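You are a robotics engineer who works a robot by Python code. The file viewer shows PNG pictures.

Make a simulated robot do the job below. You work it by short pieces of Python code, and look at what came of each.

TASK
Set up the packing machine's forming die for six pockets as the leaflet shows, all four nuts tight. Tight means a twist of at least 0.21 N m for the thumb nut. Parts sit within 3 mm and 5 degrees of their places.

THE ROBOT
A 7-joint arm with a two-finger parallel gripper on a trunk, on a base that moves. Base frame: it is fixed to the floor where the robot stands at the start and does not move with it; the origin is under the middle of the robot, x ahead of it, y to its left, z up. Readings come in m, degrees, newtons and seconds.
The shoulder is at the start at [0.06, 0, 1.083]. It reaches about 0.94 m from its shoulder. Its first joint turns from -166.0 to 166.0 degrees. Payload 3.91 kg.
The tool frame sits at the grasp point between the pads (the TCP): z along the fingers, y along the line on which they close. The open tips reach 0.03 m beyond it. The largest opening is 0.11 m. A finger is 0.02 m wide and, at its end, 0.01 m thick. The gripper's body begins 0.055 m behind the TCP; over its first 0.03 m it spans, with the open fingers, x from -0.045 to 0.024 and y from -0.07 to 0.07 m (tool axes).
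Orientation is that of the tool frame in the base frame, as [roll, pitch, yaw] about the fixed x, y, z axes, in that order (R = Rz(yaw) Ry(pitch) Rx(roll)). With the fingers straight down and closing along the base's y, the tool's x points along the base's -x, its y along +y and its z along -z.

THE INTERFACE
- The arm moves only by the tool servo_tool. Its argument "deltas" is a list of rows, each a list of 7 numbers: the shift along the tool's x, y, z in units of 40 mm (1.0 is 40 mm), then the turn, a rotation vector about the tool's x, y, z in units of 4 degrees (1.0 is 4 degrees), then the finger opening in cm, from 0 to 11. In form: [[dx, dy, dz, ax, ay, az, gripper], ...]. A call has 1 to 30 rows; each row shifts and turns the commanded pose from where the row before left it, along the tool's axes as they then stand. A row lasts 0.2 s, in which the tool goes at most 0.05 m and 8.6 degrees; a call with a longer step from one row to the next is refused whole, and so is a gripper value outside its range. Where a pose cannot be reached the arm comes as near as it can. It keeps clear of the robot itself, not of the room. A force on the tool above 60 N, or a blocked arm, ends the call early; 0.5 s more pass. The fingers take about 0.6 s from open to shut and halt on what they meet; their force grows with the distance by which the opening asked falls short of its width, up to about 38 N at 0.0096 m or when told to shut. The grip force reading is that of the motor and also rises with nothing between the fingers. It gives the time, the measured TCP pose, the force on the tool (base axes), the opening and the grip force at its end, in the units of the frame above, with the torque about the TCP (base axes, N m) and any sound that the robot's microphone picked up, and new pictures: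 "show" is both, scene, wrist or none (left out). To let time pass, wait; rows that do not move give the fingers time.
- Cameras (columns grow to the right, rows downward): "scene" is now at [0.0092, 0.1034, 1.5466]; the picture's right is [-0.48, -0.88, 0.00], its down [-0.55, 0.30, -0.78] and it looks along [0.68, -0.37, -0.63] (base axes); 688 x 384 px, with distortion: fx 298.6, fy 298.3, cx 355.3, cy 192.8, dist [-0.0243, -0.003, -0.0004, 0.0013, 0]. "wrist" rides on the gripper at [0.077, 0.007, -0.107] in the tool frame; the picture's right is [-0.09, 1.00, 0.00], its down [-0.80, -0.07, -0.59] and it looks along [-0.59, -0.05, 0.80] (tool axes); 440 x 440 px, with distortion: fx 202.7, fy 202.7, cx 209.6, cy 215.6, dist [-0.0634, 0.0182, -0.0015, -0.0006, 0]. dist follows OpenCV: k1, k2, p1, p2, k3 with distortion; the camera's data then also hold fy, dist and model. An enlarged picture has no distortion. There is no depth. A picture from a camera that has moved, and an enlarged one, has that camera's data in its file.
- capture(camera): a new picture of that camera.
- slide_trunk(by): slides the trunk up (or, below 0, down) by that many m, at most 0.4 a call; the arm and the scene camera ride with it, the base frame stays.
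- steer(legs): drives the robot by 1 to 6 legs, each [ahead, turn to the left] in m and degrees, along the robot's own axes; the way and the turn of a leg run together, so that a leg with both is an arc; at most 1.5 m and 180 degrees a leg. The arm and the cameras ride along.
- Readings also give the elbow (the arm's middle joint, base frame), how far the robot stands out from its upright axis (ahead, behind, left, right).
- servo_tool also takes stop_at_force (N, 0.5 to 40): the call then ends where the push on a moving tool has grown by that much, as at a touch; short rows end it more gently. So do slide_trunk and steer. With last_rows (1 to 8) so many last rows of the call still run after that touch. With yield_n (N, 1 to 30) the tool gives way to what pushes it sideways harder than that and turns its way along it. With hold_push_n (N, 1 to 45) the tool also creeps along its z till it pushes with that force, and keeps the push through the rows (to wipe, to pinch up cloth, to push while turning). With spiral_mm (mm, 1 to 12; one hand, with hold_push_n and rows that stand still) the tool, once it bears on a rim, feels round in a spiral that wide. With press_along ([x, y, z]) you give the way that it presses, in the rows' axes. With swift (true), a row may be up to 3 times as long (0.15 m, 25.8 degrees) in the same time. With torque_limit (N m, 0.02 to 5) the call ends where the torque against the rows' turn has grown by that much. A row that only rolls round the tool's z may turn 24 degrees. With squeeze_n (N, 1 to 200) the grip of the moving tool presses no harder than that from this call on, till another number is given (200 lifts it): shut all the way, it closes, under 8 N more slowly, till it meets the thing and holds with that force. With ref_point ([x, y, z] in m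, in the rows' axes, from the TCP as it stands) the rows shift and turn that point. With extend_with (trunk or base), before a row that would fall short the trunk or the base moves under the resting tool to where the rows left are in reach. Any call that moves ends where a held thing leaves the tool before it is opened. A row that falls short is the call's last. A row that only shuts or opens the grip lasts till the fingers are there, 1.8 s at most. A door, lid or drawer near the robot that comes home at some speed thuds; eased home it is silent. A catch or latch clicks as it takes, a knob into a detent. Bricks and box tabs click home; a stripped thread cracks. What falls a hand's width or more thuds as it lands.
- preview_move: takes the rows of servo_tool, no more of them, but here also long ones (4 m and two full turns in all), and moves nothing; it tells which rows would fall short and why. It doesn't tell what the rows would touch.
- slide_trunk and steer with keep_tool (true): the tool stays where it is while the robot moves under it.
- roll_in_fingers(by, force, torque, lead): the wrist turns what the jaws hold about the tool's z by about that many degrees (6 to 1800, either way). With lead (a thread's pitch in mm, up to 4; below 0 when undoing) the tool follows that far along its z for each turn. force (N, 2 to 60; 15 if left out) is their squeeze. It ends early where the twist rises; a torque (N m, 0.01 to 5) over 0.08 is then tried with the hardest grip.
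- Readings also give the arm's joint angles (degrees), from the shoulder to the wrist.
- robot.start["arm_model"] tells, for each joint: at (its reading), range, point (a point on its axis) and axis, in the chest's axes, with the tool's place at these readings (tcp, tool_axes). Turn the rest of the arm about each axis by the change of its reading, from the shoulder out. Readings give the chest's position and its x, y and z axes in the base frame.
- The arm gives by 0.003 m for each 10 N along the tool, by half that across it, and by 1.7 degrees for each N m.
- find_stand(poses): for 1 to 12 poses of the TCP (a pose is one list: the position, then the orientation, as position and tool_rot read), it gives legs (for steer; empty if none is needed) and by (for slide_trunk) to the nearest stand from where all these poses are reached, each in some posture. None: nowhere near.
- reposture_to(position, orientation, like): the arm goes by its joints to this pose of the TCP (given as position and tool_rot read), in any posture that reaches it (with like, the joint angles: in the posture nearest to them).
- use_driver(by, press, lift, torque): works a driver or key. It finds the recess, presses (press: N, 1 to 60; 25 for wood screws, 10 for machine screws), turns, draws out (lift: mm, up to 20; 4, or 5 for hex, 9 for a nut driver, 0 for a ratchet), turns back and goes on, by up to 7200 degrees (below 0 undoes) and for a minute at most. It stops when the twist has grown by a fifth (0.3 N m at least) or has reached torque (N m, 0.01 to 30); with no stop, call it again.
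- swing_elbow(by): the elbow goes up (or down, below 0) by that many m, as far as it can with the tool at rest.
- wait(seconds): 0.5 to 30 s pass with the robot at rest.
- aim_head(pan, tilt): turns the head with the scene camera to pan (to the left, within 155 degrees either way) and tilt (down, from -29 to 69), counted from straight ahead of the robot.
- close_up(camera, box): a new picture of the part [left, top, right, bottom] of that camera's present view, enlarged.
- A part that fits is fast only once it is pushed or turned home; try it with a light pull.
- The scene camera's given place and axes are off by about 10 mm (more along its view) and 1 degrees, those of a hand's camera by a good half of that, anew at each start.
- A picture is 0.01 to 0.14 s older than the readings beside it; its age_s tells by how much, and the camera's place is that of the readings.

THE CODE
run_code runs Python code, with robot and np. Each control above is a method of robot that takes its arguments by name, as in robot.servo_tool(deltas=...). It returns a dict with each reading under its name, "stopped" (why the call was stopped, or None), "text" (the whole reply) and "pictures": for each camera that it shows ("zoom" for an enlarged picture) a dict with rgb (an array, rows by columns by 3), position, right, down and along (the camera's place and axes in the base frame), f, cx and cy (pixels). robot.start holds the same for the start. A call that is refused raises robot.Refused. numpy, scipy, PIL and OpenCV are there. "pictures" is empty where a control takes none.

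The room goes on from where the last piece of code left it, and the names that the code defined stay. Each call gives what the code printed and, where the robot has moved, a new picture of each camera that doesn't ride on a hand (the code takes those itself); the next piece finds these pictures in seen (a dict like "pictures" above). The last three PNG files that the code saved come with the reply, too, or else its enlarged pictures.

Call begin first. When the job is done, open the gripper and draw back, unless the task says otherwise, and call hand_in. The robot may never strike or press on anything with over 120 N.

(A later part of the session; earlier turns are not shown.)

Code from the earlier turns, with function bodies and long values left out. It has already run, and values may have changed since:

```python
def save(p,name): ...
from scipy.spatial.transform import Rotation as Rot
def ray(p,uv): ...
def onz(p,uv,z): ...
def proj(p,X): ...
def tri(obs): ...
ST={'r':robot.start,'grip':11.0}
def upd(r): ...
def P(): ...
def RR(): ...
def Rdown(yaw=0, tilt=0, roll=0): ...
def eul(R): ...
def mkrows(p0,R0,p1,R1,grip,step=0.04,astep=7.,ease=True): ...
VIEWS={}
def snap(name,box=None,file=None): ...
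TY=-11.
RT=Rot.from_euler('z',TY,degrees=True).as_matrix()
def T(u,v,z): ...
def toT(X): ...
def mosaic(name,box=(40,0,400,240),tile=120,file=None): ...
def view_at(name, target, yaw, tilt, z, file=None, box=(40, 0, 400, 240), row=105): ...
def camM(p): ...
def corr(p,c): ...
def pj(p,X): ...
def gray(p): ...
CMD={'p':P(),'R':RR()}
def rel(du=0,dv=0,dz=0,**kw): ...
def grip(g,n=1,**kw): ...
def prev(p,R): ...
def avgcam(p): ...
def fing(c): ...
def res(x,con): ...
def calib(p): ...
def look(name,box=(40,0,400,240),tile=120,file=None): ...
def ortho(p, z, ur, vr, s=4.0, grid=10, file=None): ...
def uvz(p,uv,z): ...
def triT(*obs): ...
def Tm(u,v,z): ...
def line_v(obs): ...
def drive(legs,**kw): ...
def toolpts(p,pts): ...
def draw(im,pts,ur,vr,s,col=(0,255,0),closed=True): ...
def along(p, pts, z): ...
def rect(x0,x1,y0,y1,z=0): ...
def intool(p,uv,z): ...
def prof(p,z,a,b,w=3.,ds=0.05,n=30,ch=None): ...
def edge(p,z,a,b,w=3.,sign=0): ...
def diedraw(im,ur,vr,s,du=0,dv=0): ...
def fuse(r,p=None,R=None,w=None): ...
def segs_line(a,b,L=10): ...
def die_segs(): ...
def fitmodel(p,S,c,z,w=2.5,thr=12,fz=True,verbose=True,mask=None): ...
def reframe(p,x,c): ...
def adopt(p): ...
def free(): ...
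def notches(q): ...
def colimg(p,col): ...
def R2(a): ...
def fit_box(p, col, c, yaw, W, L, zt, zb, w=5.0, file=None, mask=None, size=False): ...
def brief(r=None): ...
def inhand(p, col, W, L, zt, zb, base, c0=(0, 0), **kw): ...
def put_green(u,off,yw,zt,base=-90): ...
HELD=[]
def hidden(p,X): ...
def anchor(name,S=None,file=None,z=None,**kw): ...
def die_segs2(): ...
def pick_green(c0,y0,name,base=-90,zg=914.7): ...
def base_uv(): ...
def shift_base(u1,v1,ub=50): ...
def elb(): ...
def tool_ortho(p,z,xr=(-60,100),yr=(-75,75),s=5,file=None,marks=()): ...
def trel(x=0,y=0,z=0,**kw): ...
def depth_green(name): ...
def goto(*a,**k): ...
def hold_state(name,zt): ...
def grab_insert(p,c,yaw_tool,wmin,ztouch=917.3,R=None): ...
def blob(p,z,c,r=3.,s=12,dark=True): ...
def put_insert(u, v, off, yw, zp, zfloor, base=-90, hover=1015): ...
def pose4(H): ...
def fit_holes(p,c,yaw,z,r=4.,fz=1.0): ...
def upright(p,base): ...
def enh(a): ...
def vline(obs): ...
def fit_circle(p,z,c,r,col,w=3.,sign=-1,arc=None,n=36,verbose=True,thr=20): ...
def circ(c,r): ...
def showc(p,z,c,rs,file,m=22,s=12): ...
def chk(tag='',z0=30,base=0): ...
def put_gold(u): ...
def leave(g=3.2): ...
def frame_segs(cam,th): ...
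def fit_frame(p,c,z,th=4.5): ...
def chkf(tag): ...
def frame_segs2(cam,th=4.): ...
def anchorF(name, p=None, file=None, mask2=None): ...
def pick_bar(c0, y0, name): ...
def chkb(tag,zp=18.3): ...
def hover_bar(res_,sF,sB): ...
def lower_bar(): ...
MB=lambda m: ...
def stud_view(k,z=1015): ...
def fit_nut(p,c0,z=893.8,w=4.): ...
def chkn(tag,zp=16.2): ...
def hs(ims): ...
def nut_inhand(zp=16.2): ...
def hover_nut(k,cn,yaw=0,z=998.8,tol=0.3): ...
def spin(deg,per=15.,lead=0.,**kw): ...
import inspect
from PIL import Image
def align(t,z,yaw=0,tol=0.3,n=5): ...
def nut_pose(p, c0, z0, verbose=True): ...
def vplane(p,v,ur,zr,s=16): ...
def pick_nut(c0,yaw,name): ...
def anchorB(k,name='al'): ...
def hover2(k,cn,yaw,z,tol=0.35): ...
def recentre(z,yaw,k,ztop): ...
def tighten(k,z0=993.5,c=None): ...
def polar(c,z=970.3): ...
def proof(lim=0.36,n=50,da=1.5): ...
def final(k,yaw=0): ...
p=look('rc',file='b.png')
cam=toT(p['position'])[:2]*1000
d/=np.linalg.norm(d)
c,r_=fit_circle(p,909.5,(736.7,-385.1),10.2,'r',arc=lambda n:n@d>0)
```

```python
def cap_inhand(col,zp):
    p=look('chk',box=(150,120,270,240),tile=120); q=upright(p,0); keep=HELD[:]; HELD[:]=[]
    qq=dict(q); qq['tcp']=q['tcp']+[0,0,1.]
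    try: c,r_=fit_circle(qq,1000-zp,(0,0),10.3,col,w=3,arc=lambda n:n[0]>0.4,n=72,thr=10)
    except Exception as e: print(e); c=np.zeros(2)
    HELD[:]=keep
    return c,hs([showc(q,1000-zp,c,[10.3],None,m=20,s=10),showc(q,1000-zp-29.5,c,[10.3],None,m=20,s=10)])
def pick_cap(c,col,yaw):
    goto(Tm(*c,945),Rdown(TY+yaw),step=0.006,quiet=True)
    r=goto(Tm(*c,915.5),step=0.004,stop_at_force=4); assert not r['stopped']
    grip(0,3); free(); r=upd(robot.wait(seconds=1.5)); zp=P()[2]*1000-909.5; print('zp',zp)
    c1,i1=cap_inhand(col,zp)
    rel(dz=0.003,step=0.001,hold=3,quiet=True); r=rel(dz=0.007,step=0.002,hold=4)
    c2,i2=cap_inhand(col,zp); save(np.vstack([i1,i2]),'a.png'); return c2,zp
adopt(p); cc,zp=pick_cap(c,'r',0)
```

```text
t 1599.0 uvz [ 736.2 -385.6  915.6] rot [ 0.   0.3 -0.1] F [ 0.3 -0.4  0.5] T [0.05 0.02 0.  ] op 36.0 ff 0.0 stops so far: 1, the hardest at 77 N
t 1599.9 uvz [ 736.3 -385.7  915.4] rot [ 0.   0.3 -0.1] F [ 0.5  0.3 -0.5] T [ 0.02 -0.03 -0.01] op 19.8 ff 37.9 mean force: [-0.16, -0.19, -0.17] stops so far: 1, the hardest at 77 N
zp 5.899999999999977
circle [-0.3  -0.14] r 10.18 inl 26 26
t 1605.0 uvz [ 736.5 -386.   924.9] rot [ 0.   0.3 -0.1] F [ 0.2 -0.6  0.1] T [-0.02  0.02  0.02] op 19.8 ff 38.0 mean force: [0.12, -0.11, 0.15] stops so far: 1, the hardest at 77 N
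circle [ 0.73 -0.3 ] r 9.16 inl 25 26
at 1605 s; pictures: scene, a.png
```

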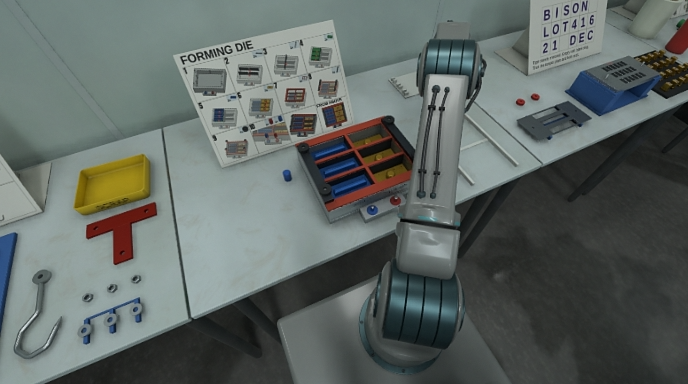

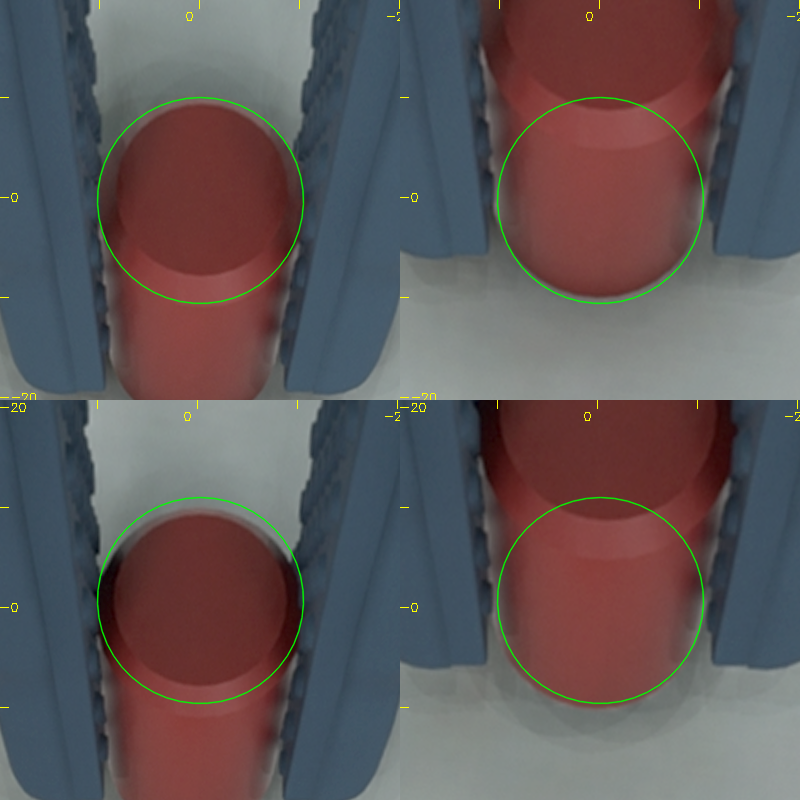

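```python
cc=np.array([-0.1,-0.15]); HELD[:]=[(-11,11,-11,11,4,36)]
goto(Tm(736,-385,960),step=0.006,quiet=True); goto(Tm(700,-350,1030),step=0.015,quiet=True)
goto(Tm(600,-260,1040),step=0.02)
drive([[-0.07,0]])
PORT={'b':(477.2,-27.5),'r':(477.2,-93.3)}
goto(Tm(477.2,-93.3,1040),Rdown(TY),step=0.02)
goto(Tm(477.2,-93.3,995),step=0.01); print(ST['r']['joint angles'])
q=anchorF('al',mask2=MB,file='b.png')
save(hs([showc(q,917,PORT['r'],[3,5],None,m=25,s=12),showc(q,900,PORT['r'],[5,16],None,m=25,s=12)]),'a.png')
```

```text
t 1610.7 uvz [ 599.5 -261.2 1040.6] rot [-0.1  0.2 -0. ] F [ 0.2 -0.7  0.6] T [-0.03  0.03 -0.03] op 19.8 ff 37.7 stops so far: 1, the hardest at 77 N
t 1611.9 uvz [ 528.6 -260.3 1040.6] rot [-0.1  0.1 -0. ] F [ 0.3 -0.6  0.4] T [ 0.03  0.03 -0.02] op 19.8 ff 38.0 stops so far: 1, the hardest at 77 N
chest uvz [  79.1   47.  1081.8] heading -0.6999999999999993
t 1614.3 uvz [ 477.2  -92.3 1040. ] rot [-0.1  0.2 -0. ] F [-0.3 -0.2  0.5] T [-0.01 -0.02  0.01] op 19.8 ff 38.5 stops so far: 1, the hardest at 77 N
t 1616.0 uvz [477.5 -93.3 994.9] rot [-0.1  0.2 -0. ] F [-0.6 -0.4  0.1] T [-0.02  0.02  0.01] op 19.8 ff 38.3 stops so far: 1, the hardest at 77 N
[14.8, 11.5, -7.6, 129.1, 2.2, 39.6, -24.8]
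fit du,dv -0.03 -0.00 yaw -0.01 dz 0.03; inliers 13/13 (u 13, v 0) rms 0.07
   tool [476.87 -93.7  994.85] [-0.06  0.13  0.17] shift [-0.3 -0.3 -0.2]
at 1616 s; pictures: scene, b.png, a.png
```

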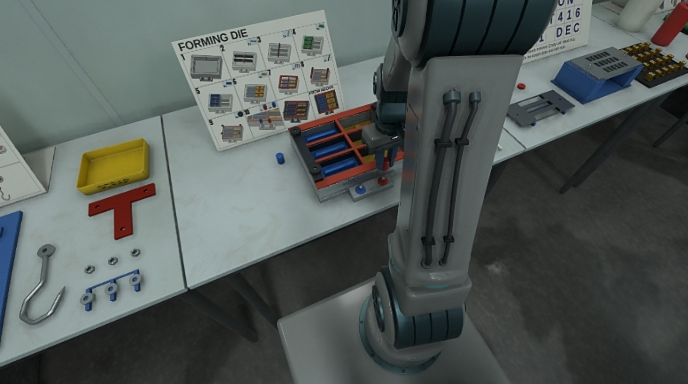

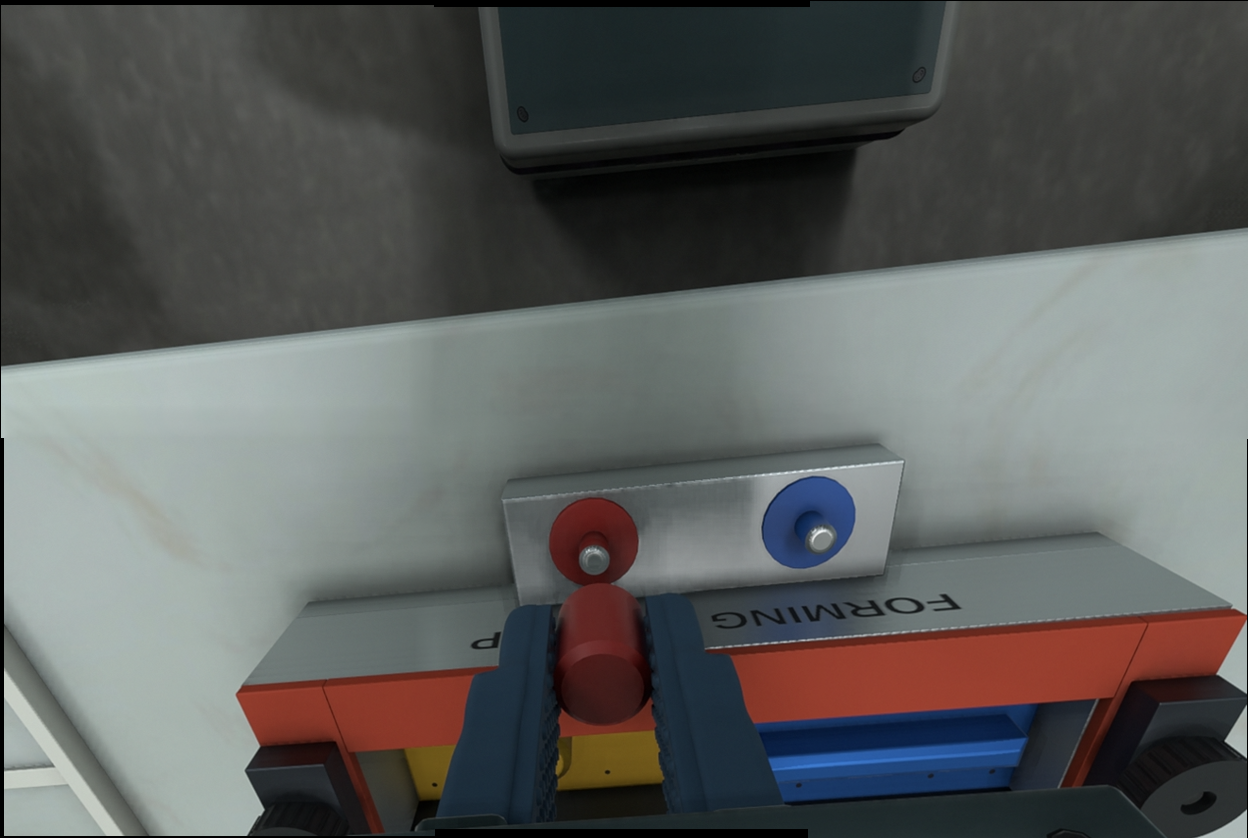

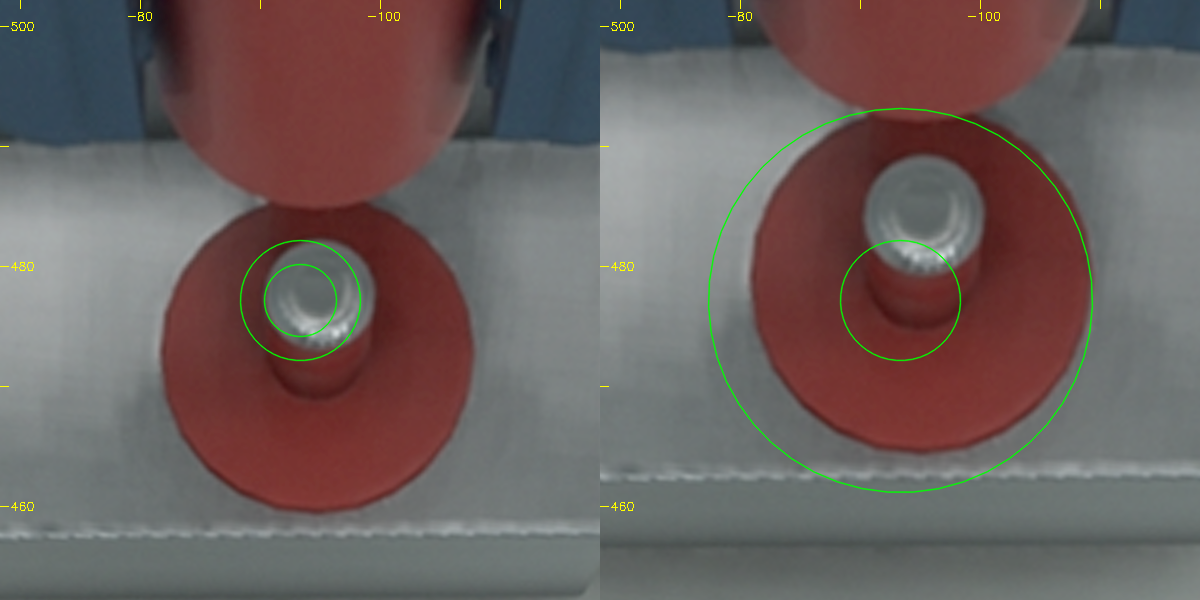

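```python
qA=q
free(); goto(Tm(477.2,-20,995),Rdown(TY),step=0.015)
qB=anchorF('al',mask2=MB)
def disc(q,c0,col,z=903.,r=14.):
    keep=HELD[:]
    c,r_=fit_circle(q,z,c0,r,col,w=3.5,arc=lambda n:n[0]<0.55,n=72,thr=10); return c,r_
for z in (900,903,906):
    print(z)
    for qq in (qA,qB):
        disc(qq,(478,-95),'r',z); disc(qq,(478,-29),'b',z)
save(np.vstack([hs([showc(qq,917,c_,[4.6],None,m=20,s=10) for c_ in ((477.7,-95),(477.7,-29))]) for qq in (qA,qB)]),'a.png')
```

```text
t 1617.7 uvz [479.3 -20.3 995.3] rot [0.3 0.  0.1] F [-0.3  0.9 -1.2] T [0.02 0.   0.02] op 19.8 ff 38.2 stops so far: 1, the hardest at 77 N
fit du,dv -0.06 0.00 yaw 0.00 dz 0.10; inliers 13/13 (u 13, v 0) rms 0.08
   tool [477.69 -20.4  994.67] [0.23 0.01 0.12] shift [-1.  -0.2 -0.4]
900
circle [478.65 -95.02] r 14.19 inl 47 48
circle [478.4 -27.7] r 14.31 inl 45 49
circle [478.66 -95.96] r 14.33 inl 45 48
circle [478.22 -28.7 ] r 14.26 inl 49 49
903
circle [477.54 -94.96] r 13.97 inl 46 46
circle [477.3  -28.63] r 14.09 inl 48 49
circle [477.63 -94.82] r 14.14 inl 46 48
circle [477.14 -28.54] r 14.06 inl 49 49
906
circle [476.44 -94.9 ] r 13.75 inl 46 46
circle [476.24 -29.57] r 13.89 inl 47 49
circle [476.55 -93.67] r 13.93 inl 45 48
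circle [476.06 -28.39] r 13.85 inl 49 49
at 1618 s; pictures: scene, a.png
```

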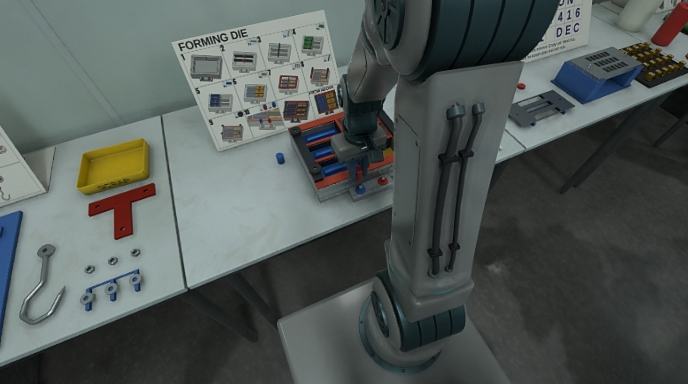

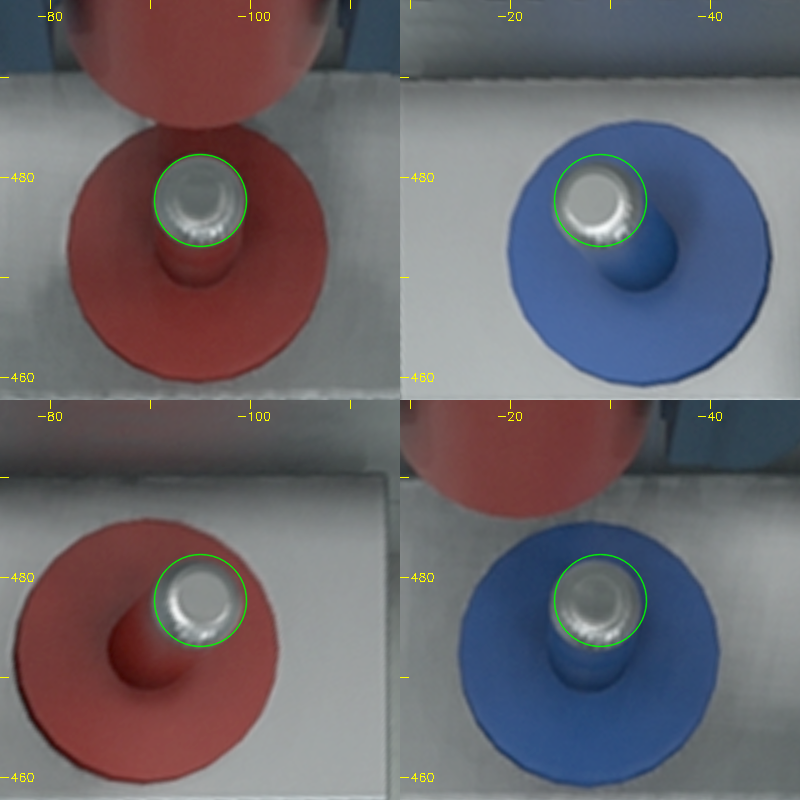

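```python
PORT={'r':np.array([477.7,-94.95]),'b':np.array([477.35,-28.6])}; PZ=902.7
def anchorP(col):
    p=look('pp',box=(150,100,270,220),tile=120)
    c,r_=fit_circle(p,PZ,PORT[col],14.05,col,w=3.5,arc=lambda n:n[0]<0.1,n=72,thr=10)
    d=c-PORT[col]; q=reframe(p,np.array([d[0],d[1],0,0]),PORT[col]); adopt(q)
    e=Rot.from_matrix(RT.T@q['R']@np.diag([-1.,1,-1])).as_euler('xyz',degrees=True)
    print('   tool',(toT(q['tcp'])*1000).round(2),e.round(2)); return q
def hover_cap(col,cc,z=957,tol=0.4):
    t=PORT[col]-cc
    free(); goto(Tm(*t,995),Rdown(TY),step=0.015,quiet=True); goto(Tm(*t,z),step=0.006,quiet=True)
    for i in range(6):
        q=anchorP(col); e=toT(q['tcp']+q['R'][:,2]*0.035)[:2]*1000-t
        if np.abs(e).max()<tol: break
        if i<5: goto(Tm(*t,z),Rdown(TY) if i==0 else CMD['R'],step=0.004,quiet=True)
    print('err',e.round(2)); save(showc(q,PZ,PORT[col],[14.05],None,m=28,s=10),'a.png'); return t
t=hover_cap('r',cc)
```

```text
circle [477.86 -94.17] r 13.71 inl 24 24
   tool [478.09 -94.98 957.63] [-0.12  0.1   0.03]
err [ 0.23 -0.25]
at 1621 s; pictures: scene, a.png
```

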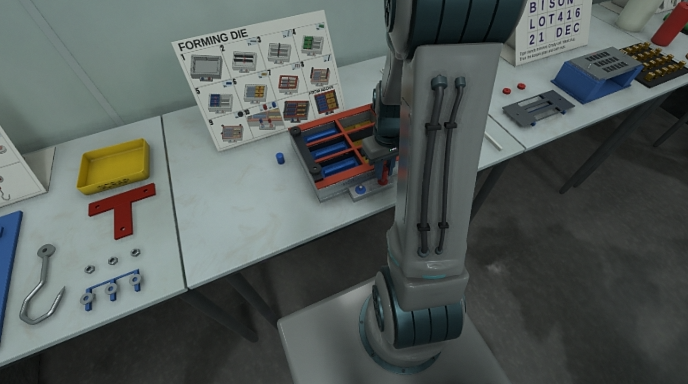

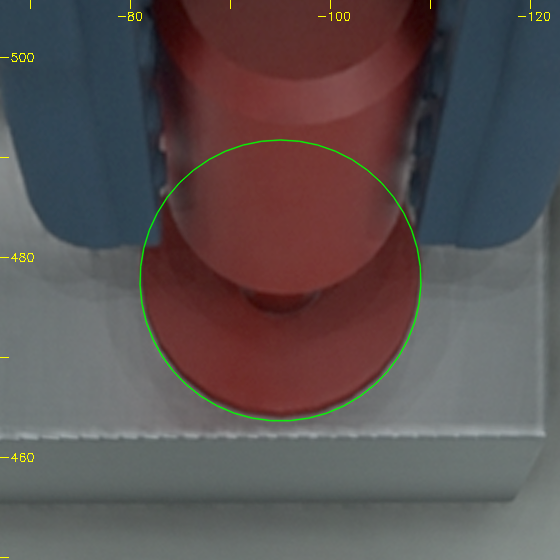

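```python
r=goto(Tm(t[0]+0.3,t[1],935),step=0.0012,stop_at_force=4)
c2,im=cap_inhand('r',zp); q=anchorP('r'); save(hs([im,showc(q,PZ,PORT['r'],[10.3,14.05],None,m=20,s=10)]),'a.png')
```

```text
t 1625.6 uvz [478.6 -94.2 939.1] rot [-0.2  0.2 -0. ] F [ 0.2 -0.4  0.2] T [-0.08  0.06 -0.03] op 19.8 ff 37.6 heard: snap stops so far: 1, the hardest at 77 N stopped in row 19: the force on the tool changed by as much as was asked; the commanded pose now lies on the row's line, as far along as the tool got
circle [-0.26 -0.19] r 9.55 inl 19 26
circle [478.4  -94.36] r 14.03 inl 7 7
   tool [477.81 -94.97 939.  ] [-0.22  0.15  0.02]
at 1626 s; pictures: scene, a.png
```

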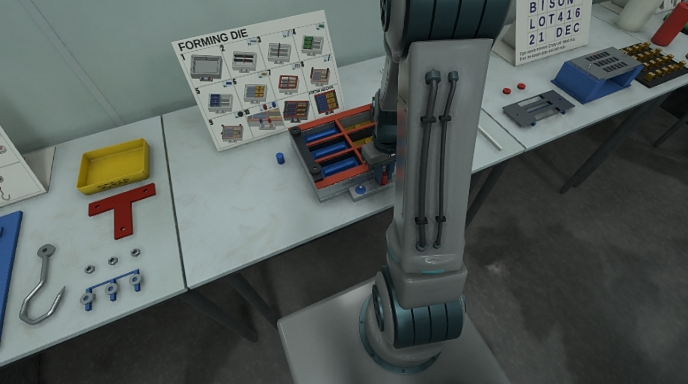

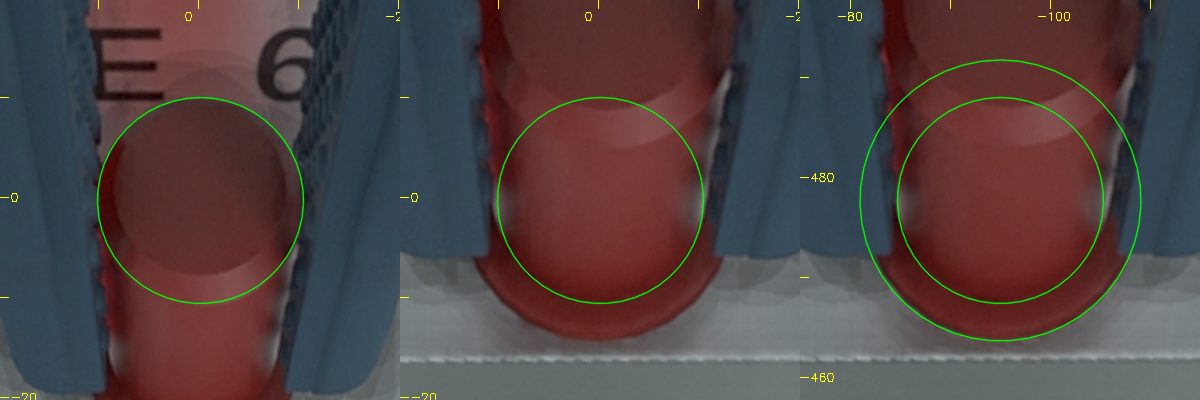

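```python
def seat_test():
    free(); CMD['p'],CMD['R']=P(),RR()
    r=rel(dz=-0.005,step=0.0006,stop_at_force=10)
    r=upd(robot.wait(seconds=0.5)); brief(r)
    CMD['p'],CMD['R']=P(),RR()
    r=rel(dz=0.003,step=0.0005,stop_at_force=3)
    r=upd(robot.wait(seconds=0.5)); brief(r)
seat_test()
```

```text
t 1627.8 uvz [478.5 -94.1 939.1] rot [-0.2  0.1 -0. ] F [ 0.2 -0.1 -0.1] T [-0.07  0.02 -0.01] op 19.8 ff 38.1 stops so far: 1, the hardest at 77 N stopped in row 8: the force on the tool changed by as much as was asked; the commanded pose now lies on the row's line, as far along as the tool got
t 1628.3 uvz [478.5 -94.2 939.1] rot [-0.2  0.1 -0. ] F [-0.4  0.3  0.1] T [-0.06  0.02 -0.01] op 19.8 ff 37.9 mean force: [0.22, 0.71, -0.16] stops so far: 1, the hardest at 77 N
t 1629.6 uvz [478.6 -94.1 939.1] rot [-0.3  0.1  0.1] F [-0.   0.6  0.8] T [-0.09  0.04  0.04] op 19.8 ff 37.8 stops so far: 1, the hardest at 77 N stopped in row 4: the force on the tool changed by as much as was asked; the commanded pose now lies on the row's line, as far along as the tool got
t 1630.1 uvz [478.6 -94.2 939.1] rot [-0.2  0.2  0.1] F [-2.3  2.5  0.9] T [-0.11  0.01  0.05] op 19.8 ff 38.5 mean force: [-1.01, 0.8, -0.45] stops so far: 1, the hardest at 77 N
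at 1630 s; pictures: scene
```

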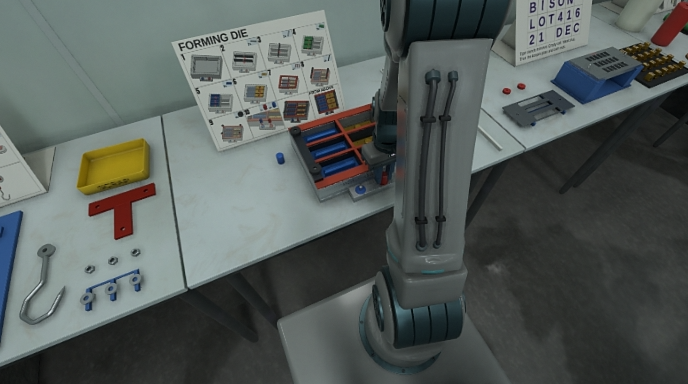

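```python
grip(3.4,2); HELD[:]=[]; free()
rel(dz=0.04,step=0.006,quiet=True)
p=look('x',box=(130,100,290,240),tile=160); save(p,'c.png')
goto(Tm(490,-90,1030),step=0.015,quiet=True)
goto(Tm(600,40,1040),Rdown(TY+45),step=0.025,astep=6,quiet=True)
goto(Tm(679,129,1030),Rdown(TY+90),step=0.02,astep=6,grip=3.6)
goto(Tm(679,129,965),step=0.01); print(ST['r']['joint angles'])
p=look('bc',file='b.png')
cam=toT(p['position'])[:2]*1000; d=np.array([679,129])-cam; d/=np.linalg.norm(d)
c,r_=fit_circle(p,909.5,(679,129),10.2,'b',w=4,arc=lambda n:n@d>0)
save(showc(p,909.5,c,[10.2],None,m=25,s=10),'a.png')
```

```text
t 1630.8 uvz [479.5 -94.1 938.4] rot [-0.3  0.2 -0.4] F [-1.  -0.5 -0.1] T [0.   0.05 0.01] op 34.0 ff 0.1 mean force: [-0.39, 0.21, 0.32] stops so far: 1, the hardest at 77 N
t 1638.8 uvz [ 679.9  127.9 1029.9] rot [ 0.1  0.  90.2] F [0.7 0.  0.1] T [-0.01 -0.05 -0.01] op 35.7 ff 0.0 stops so far: 1, the hardest at 77 N
t 1640.6 uvz [678.2 129.  964.3] rot [ 0.   0.  90.1] F [0.7 0.2 0.7] T [ 0.02 -0.02  0.02] op 35.7 ff 0.1 stops so far: 1, the hardest at 77 N
[1.1, 36.5, 14.7, 94.6, -11.3, 50.3, -72.6]
circle [678.86 128.58] r 10.28 inl 18 18
at 1641 s; pictures: scene, c.png, b.png, a.png
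```

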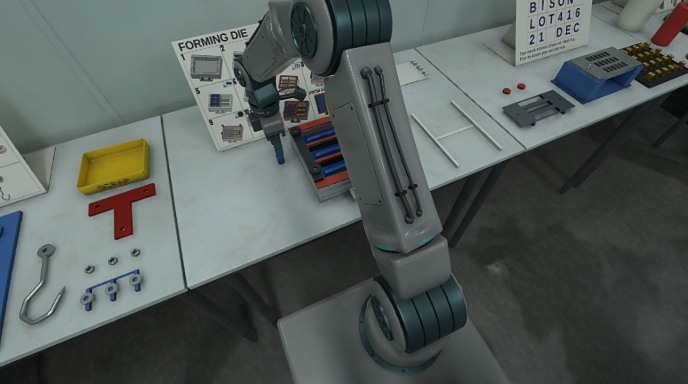

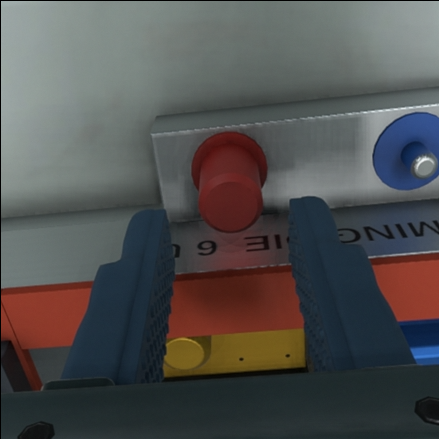

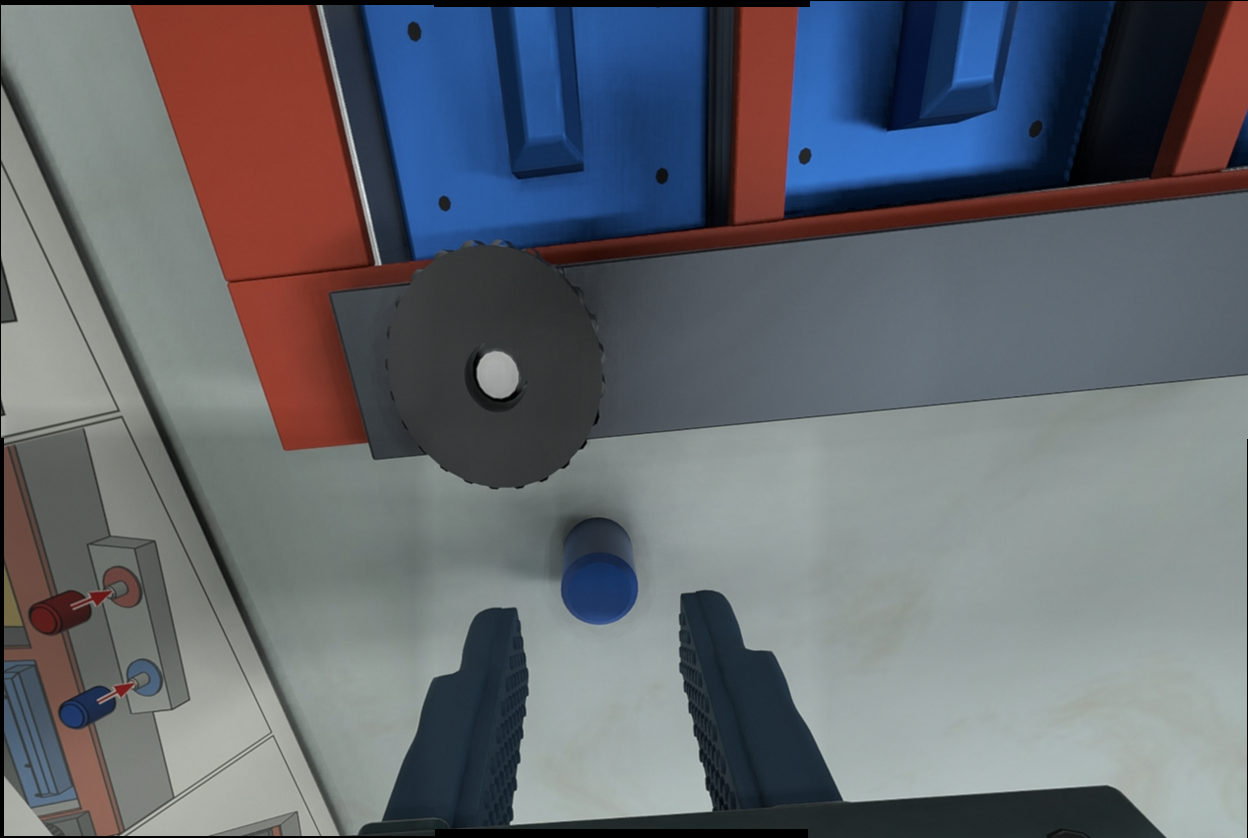

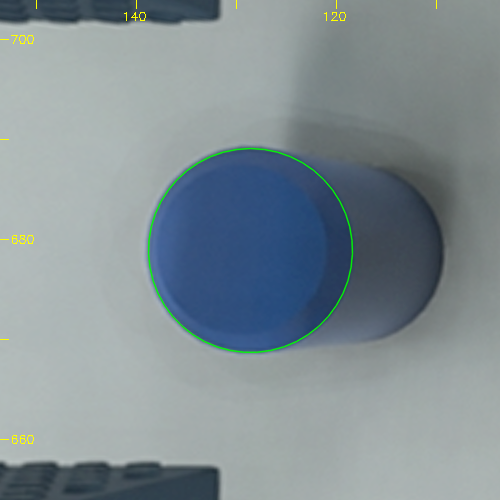

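```python
adopt(p); cc,zp=pick_cap(c,'b',90)
```

```text
t 1644.1 uvz [679.4 129.2 915.7] rot [ 0.   0.  90.1] F [0.1 0.1 0.2] T [ 0.03 -0.   -0.02] op 35.7 ff 0.0 stops so far: 1, the hardest at 77 N
t 1645.1 uvz [679.5 129.3 915.5] rot [ 0.   0.  90.1] F [-0.1 -0.4 -0.2] T [ 0.02 -0.05  0.02] op 19.7 ff 38.1 mean force: [-0.02, 0.08, 0.12] stops so far: 1, the hardest at 77 N
zp 6.0
circle [-0.35 -0.15] r 10.17 inl 21 26
t 1650.2 uvz [680.1 129.4 928.4] rot [ 0.   0.  90.1] F [ 0.1  0.2 -0.8] T [0.02 0.01 0.  ] op 19.7 ff 38.0 mean force: [0.17, 0.1, -0.52] stops so far: 1, the hardest at 77 N
circle [-0.39 -0.13] r 10.17 inl 22 26
at 1650 s; pictures: scene, a.png
```

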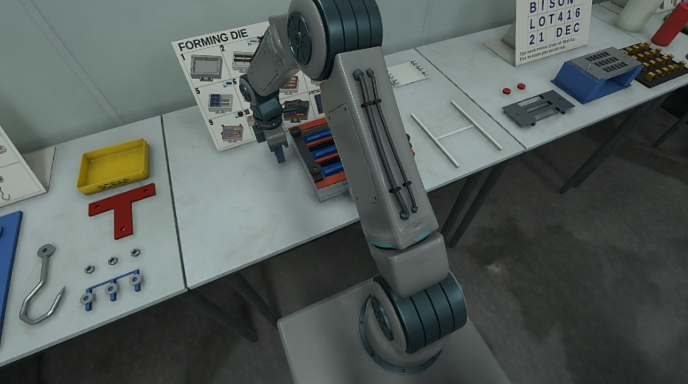

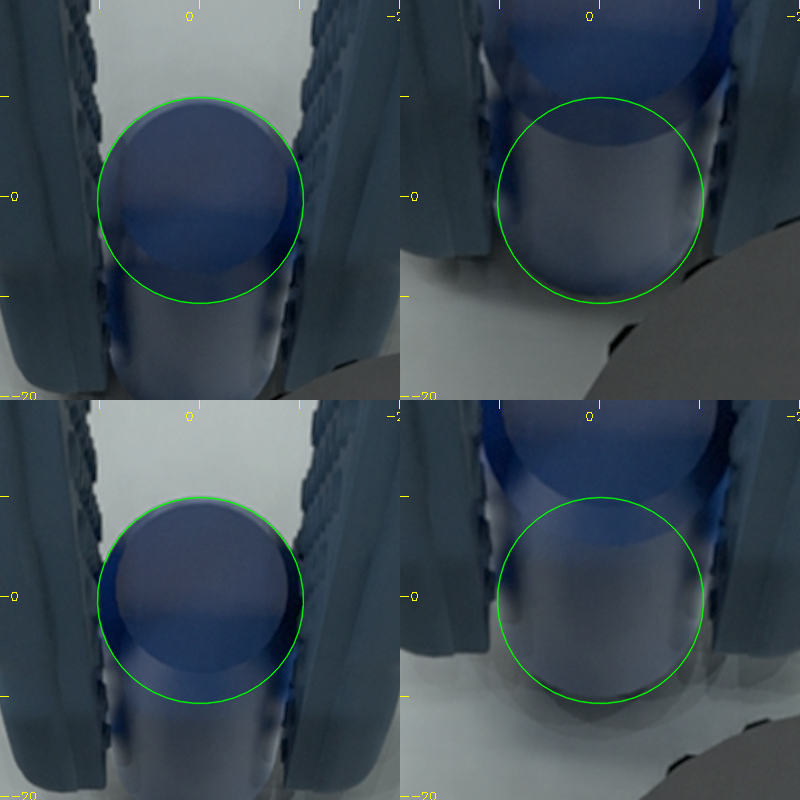

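```python
cc=np.array([-0.15,-0.15]); HELD[:]=[(-11,11,-11,11,4,36)]
goto(Tm(679,131,965),step=0.006,quiet=True); goto(Tm(675,131,1040),step=0.015,quiet=True)
goto(Tm(560,60,1040),Rdown(TY+40),step=0.02,astep=5,quiet=True)
goto(Tm(477.4,-28.6,1035),Rdown(TY),step=0.02,astep=5)
c2,im=cap_inhand('b',zp); save(im,'b.png')
t=hover_cap('b',cc)
```

```text
t 1659.0 uvz [ 476.6  -29.6 1032.9] rot [-0.2 -0.2  0.2] F [-0.5 -0.6 -0.6] T [0.02 0.   0.03] op 19.7 ff 38.3 stops so far: 1, the hardest at 77 N
circle [1.6  0.21] r 10.80 inl 3 4
circle [477.02 -28.07] r 13.80 inl 24 24
   tool [477.7  -27.56 956.56] [ 0.13  0.06 -0.12]
circle [477.21 -28.46] r 13.73 inl 23 23
   tool [477.65 -28.23 956.31] [ 0.12 -0.05 -0.03]
err [0.18 0.29]
at 1663 s; pictures: scene, b.png, a.png
```

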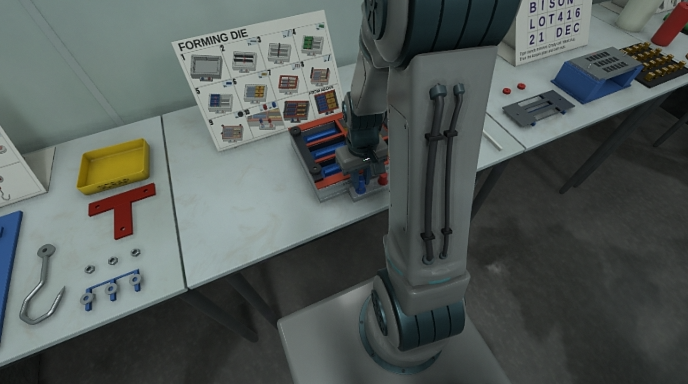

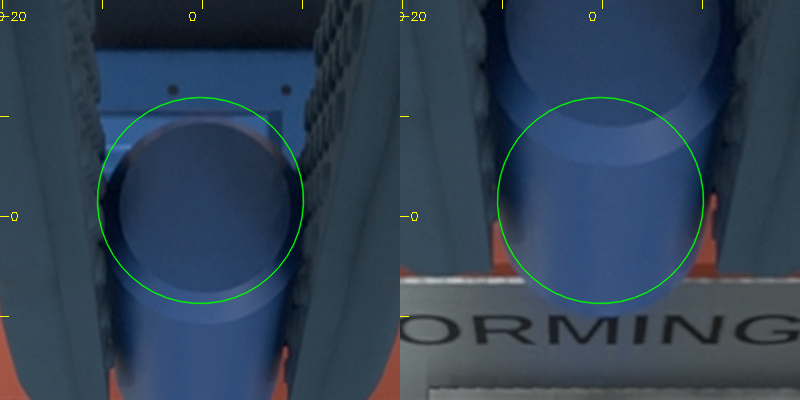

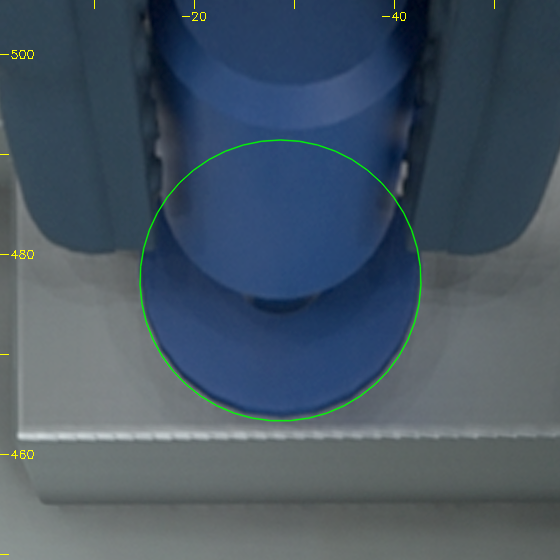

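```python
r=goto(Tm(t[0]+0.3,t[1],935),step=0.0012,stop_at_force=4)
if P()[2]<0.9415: seat_test()
q=look('pp',box=(150,100,270,220),tile=120); save(showc(q,PZ,PORT['b'],[10.3,14.05],None,m=24,s=10),'a.png')
```

```text
t 1666.7 uvz [477.  -27.  939.4] rot [ 0.1  0.  -0.1] F [0.1 0.1 0.3] T [-0.01 -0.03 -0.02] op 19.7 ff 38.2 stops so far: 1, the hardest at 77 N stopped in row 18: the force on the tool changed by as much as was asked; the commanded pose now lies on the row's line, as far along as the tool got
t 1668.8 uvz [476.5 -27.  939.4] rot [-0.  -0.1 -0.1] F [-0.6 -0.3  0.4] T [-0.09  0.01 -0.06] op 19.7 ff 38.1 heard: snap stops so far: 1, the hardest at 77 N stopped in row 8: the force on the tool changed by as much as was asked; the commanded pose now lies on the row's line, as far along as the tool got
t 1669.3 uvz [476.5 -27.  939.4] rot [-0.  -0.1 -0.1] F [-0.   0.6 -0.5] T [-0.12 -0.    0.  ] op 19.7 ff 38.3 mean force: [-0.68, 0.33, 0.56] stops so far: 1, the hardest at 77 N
t 1670.8 uvz [476.5 -27.  939.4] rot [ 0.1 -0.1 -0.1] F [-0.6  1.6 -0.2] T [-0.09 -0.02 -0.02] op 19.7 ff 38.0 stops so far: 1, the hardest at 77 N stopped in row 5: the force on the tool changed by as much as was asked; the commanded pose now lies on the row's line, as far along as the tool got
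t 1671.3 uvz [476.5 -27.  939.4] rot [ 0.1 -0.1 -0.1] F [ 0.  -0.2 -0.3] T [-0.09  0.04 -0.01] op 19.7 ff 38.2 mean force: [-0.49, 1.02, 0.02] stops so far: 1, the hardest at 77 N
at 1671 s; pictures: scene, a.png
```

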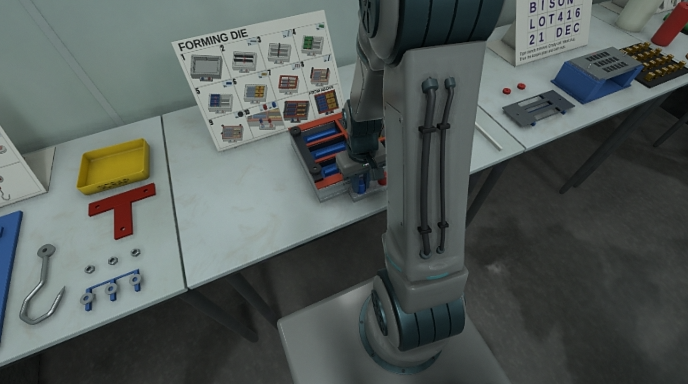

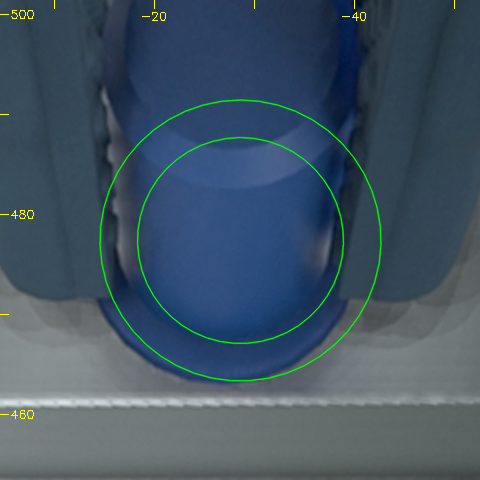

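```python
grip(3.4,2); HELD[:]=[]; free()
rel(dz=0.04,step=0.006,quiet=True)
goto(Tm(500,-30,1040),step=0.015,quiet=True,grip=9)
goto(Tm(690,-60,1120),Rdown(TY),step=0.025)
p=look('top',box=(40,0,400,240)); 
save(ortho(p,944.7,(440,760),(-230,110),s=3.2),'a.png')
goto(Tm(560,260,1150),Rdown(TY),step=0.03)
r=robot.aim_head(pan=-12,tilt=48); upd(r)
s=r['pictures']['scene']; c1=pj(s,[Tm(600,-60,930),Tm(850,80,1015)]); print(c1)
z=robot.close_up(camera='scene',box=[int(c1[0][0]-100),int(c1[0][1]-62),int(c1[0][0]+100),int(c1[0][1]+62)])['pictures']['zoom']
Image.fromarray(z['rgb']).resize((z['rgb'].shape[1]*2,z['rgb'].shape[0]*2),Image.BICUBIC).save('b.png')
print([k for k in VIEWS])
```

```text
t 1672.0 uvz [476.5 -27.  939.4] rot [ 0.1 -0.1 -0.1] F [1.1 0.4 1. ] T [0.04 0.03 0.01] op 33.6 ff 0.1 mean force: [-0.04, 0.07, 0.01] stops so far: 1, the hardest at 77 N
t 1678.0 uvz [ 690.4  -60.2 1120.5] rot [ 0.1  0.  -0.1] F [-0.1 -0.4  0.4] T [-0.02 -0.01 -0.02] op 90.6 ff 0.1 stops so far: 1, the hardest at 77 N
t 1681.1 uvz [ 560.   259.6 1150.1] rot [-0.  -0.1 -0.1] F [-0.5 -0.3  0.5] T [ 0.   -0.01  0.02] op 90.6 ff 0.0 stops so far: 1, the hardest at 77 N
[[400.2227 190.7858]
 [332.0679 118.7501]]
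['w1', 'w1z', 'w2', 'w2z', 'w3', 'w3z', 'w4', 'w5', 'w5z', 'c0', 'c1', 'c2', 'c3', 'c4', 'c5', 'c6', 't1', 'kc0', 'kc1', 'kc2', 'kc3', 'kc4', 'kc5', 'kc6', 'd1', 'd2', 'd3', 'd4', 'd5', 'd6', 'd7', 'd8', 'd9', 'd10', 'd11', 'd12', 'd13', 'd14', 'd15', 'g1', 'g2', 'g3', 'g4', 'g5', 'al', 'g6', 'g7', 'g8', 'g9', 'h1', 'h2', 'h3', 'h4', 'h5', 'h6', 'h7', 't0', 't2', 't3', 't4', 't5', 't6', 't7', 't8', 'b1', 'b2', 'b3', 'b4', 'r1', 'r2', 'r3', 'r4', 'r5', 'r6', 'chk', 'wa', 'wb', 'cp1', 'cp2', 'bb1', 'bb2', 'bb3', 'bb4', 'fr1', 'fr2', 'y1', 'y2', 'y3', 'y4', 'y5', 'ov1', 'fr3', 'ov2', 'stFL', 'stBL', 'stFR', 'stBR', 'bl1', 'x', 'br1', 'n1a', 'n1b', 'n1', 'x2', 'x3', 'side', 'n2', 'n3', 'n4', 'rc', 'pp', 'bc', 'top']
at 1682 s; pictures: scene, a.png, b.png
```

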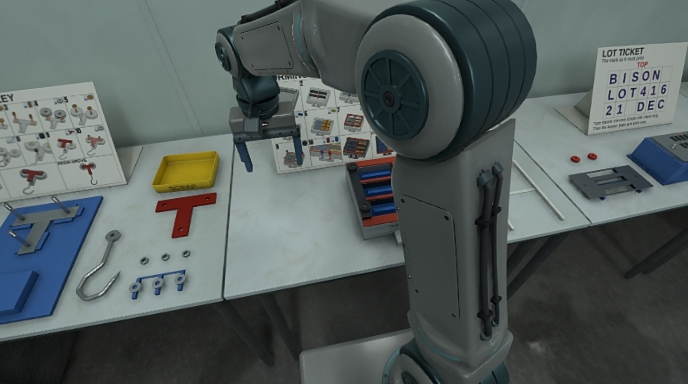

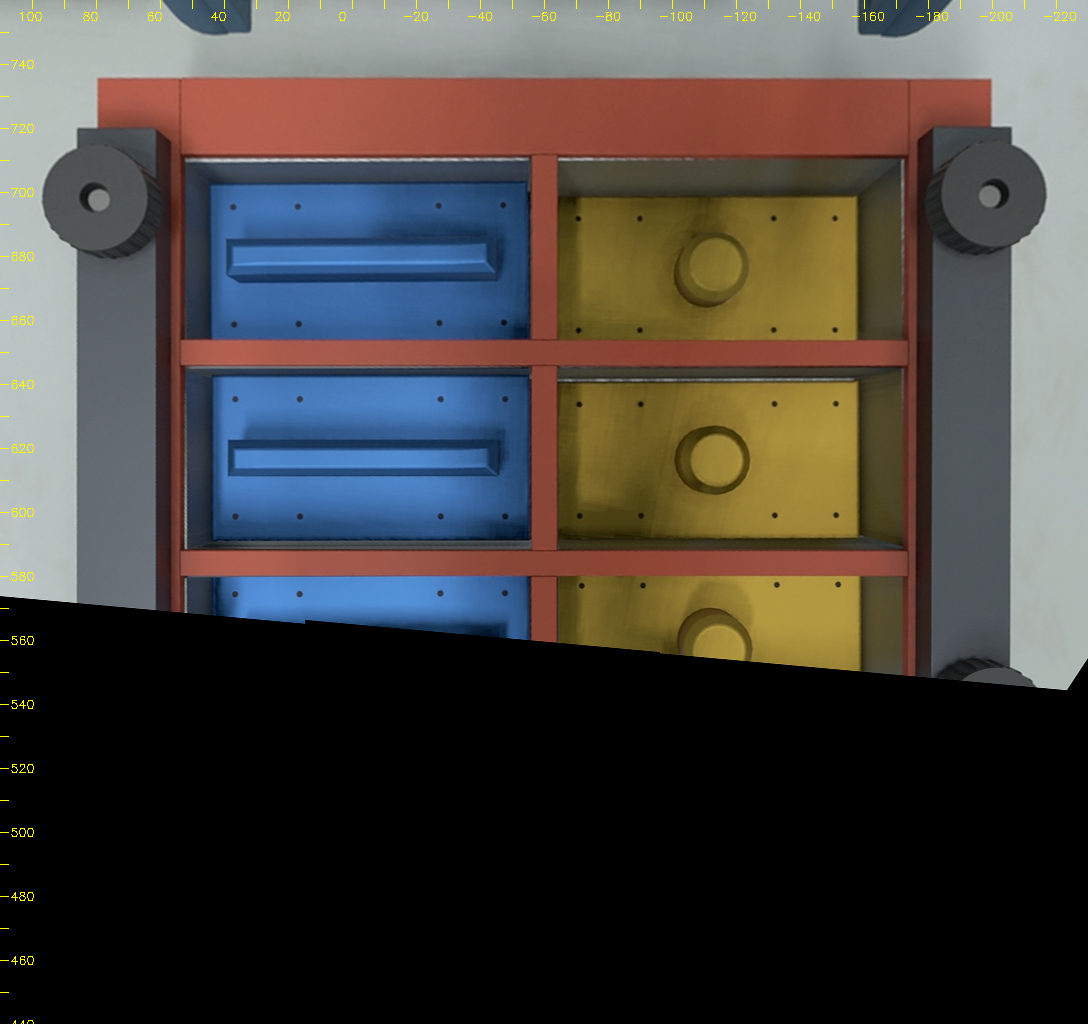

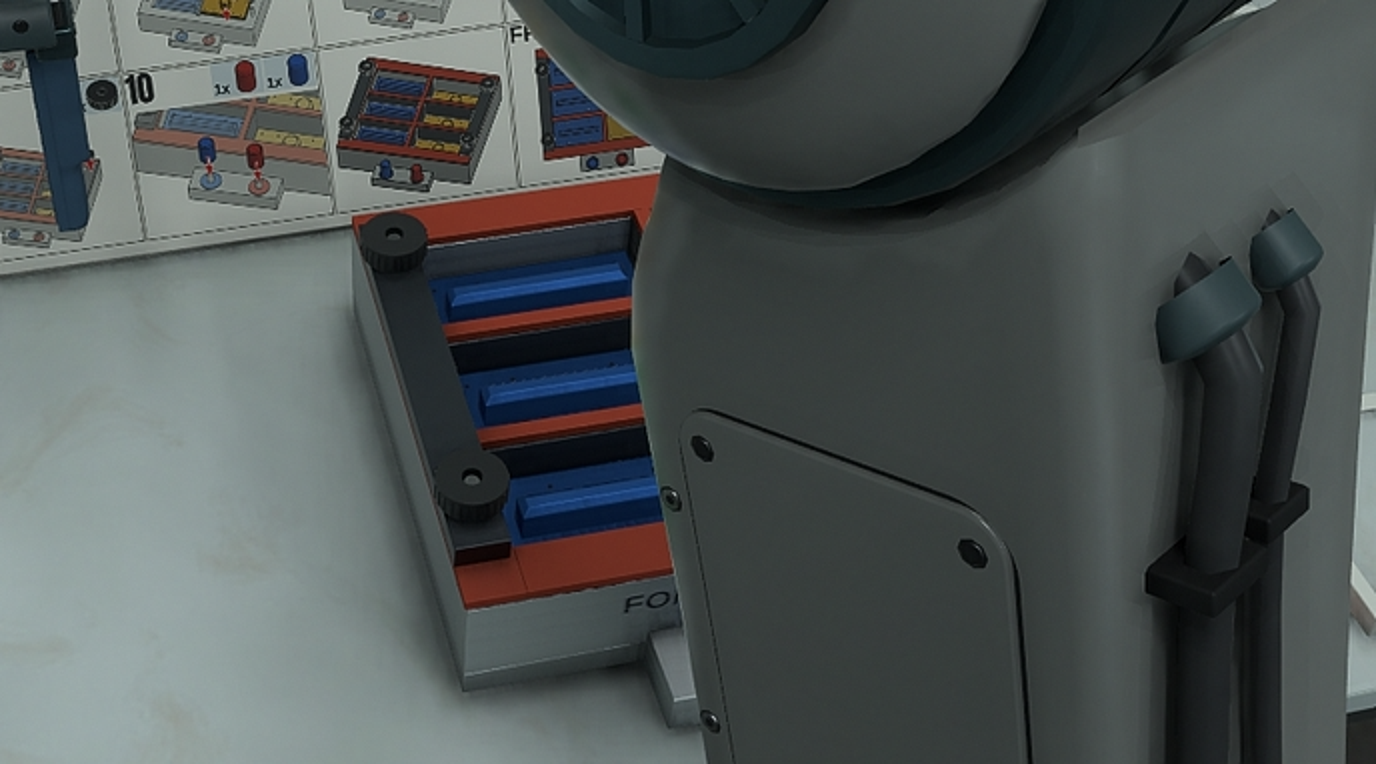

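```python
goto(Tm(615,220,1060),Rdown(TY-45),step=0.025,astep=5,quiet=True)
goto(Tm(615,190,1020),Rdown(TY-90,45),step=0.02,astep=5,quiet=True,grip=11)
goto(Tm(615,190,985),None,step=0.01)
p=look('sideL',box=(110,160,320,250),tile=70); iL=vplane(p,80,(490,745),(925,985),s=5.5)
goto(Tm(615,190,1070),None,step=0.02,quiet=True)
goto(Tm(600,100,1100),Rdown(TY-20),step=0.025,astep=5,quiet=True)
goto(Tm(600,-200,1100),Rdown(TY+40),step=0.03,astep=5,quiet=True)
prev(Tm(615,-310,1020),Rdown(TY+90,45))
save(iL,'a.png')
```

```text
t 1689.2 uvz [614.2 190.1 985. ] rot [  0.3 -45.1 -89.9] F [-0.2  1.   0.5] T [-0.01 -0.   -0.01] op 109.9 ff 0.1 stops so far: 1, the hardest at 77 N
every row is in reach
at 1698 s; pictures: scene, a.png
```

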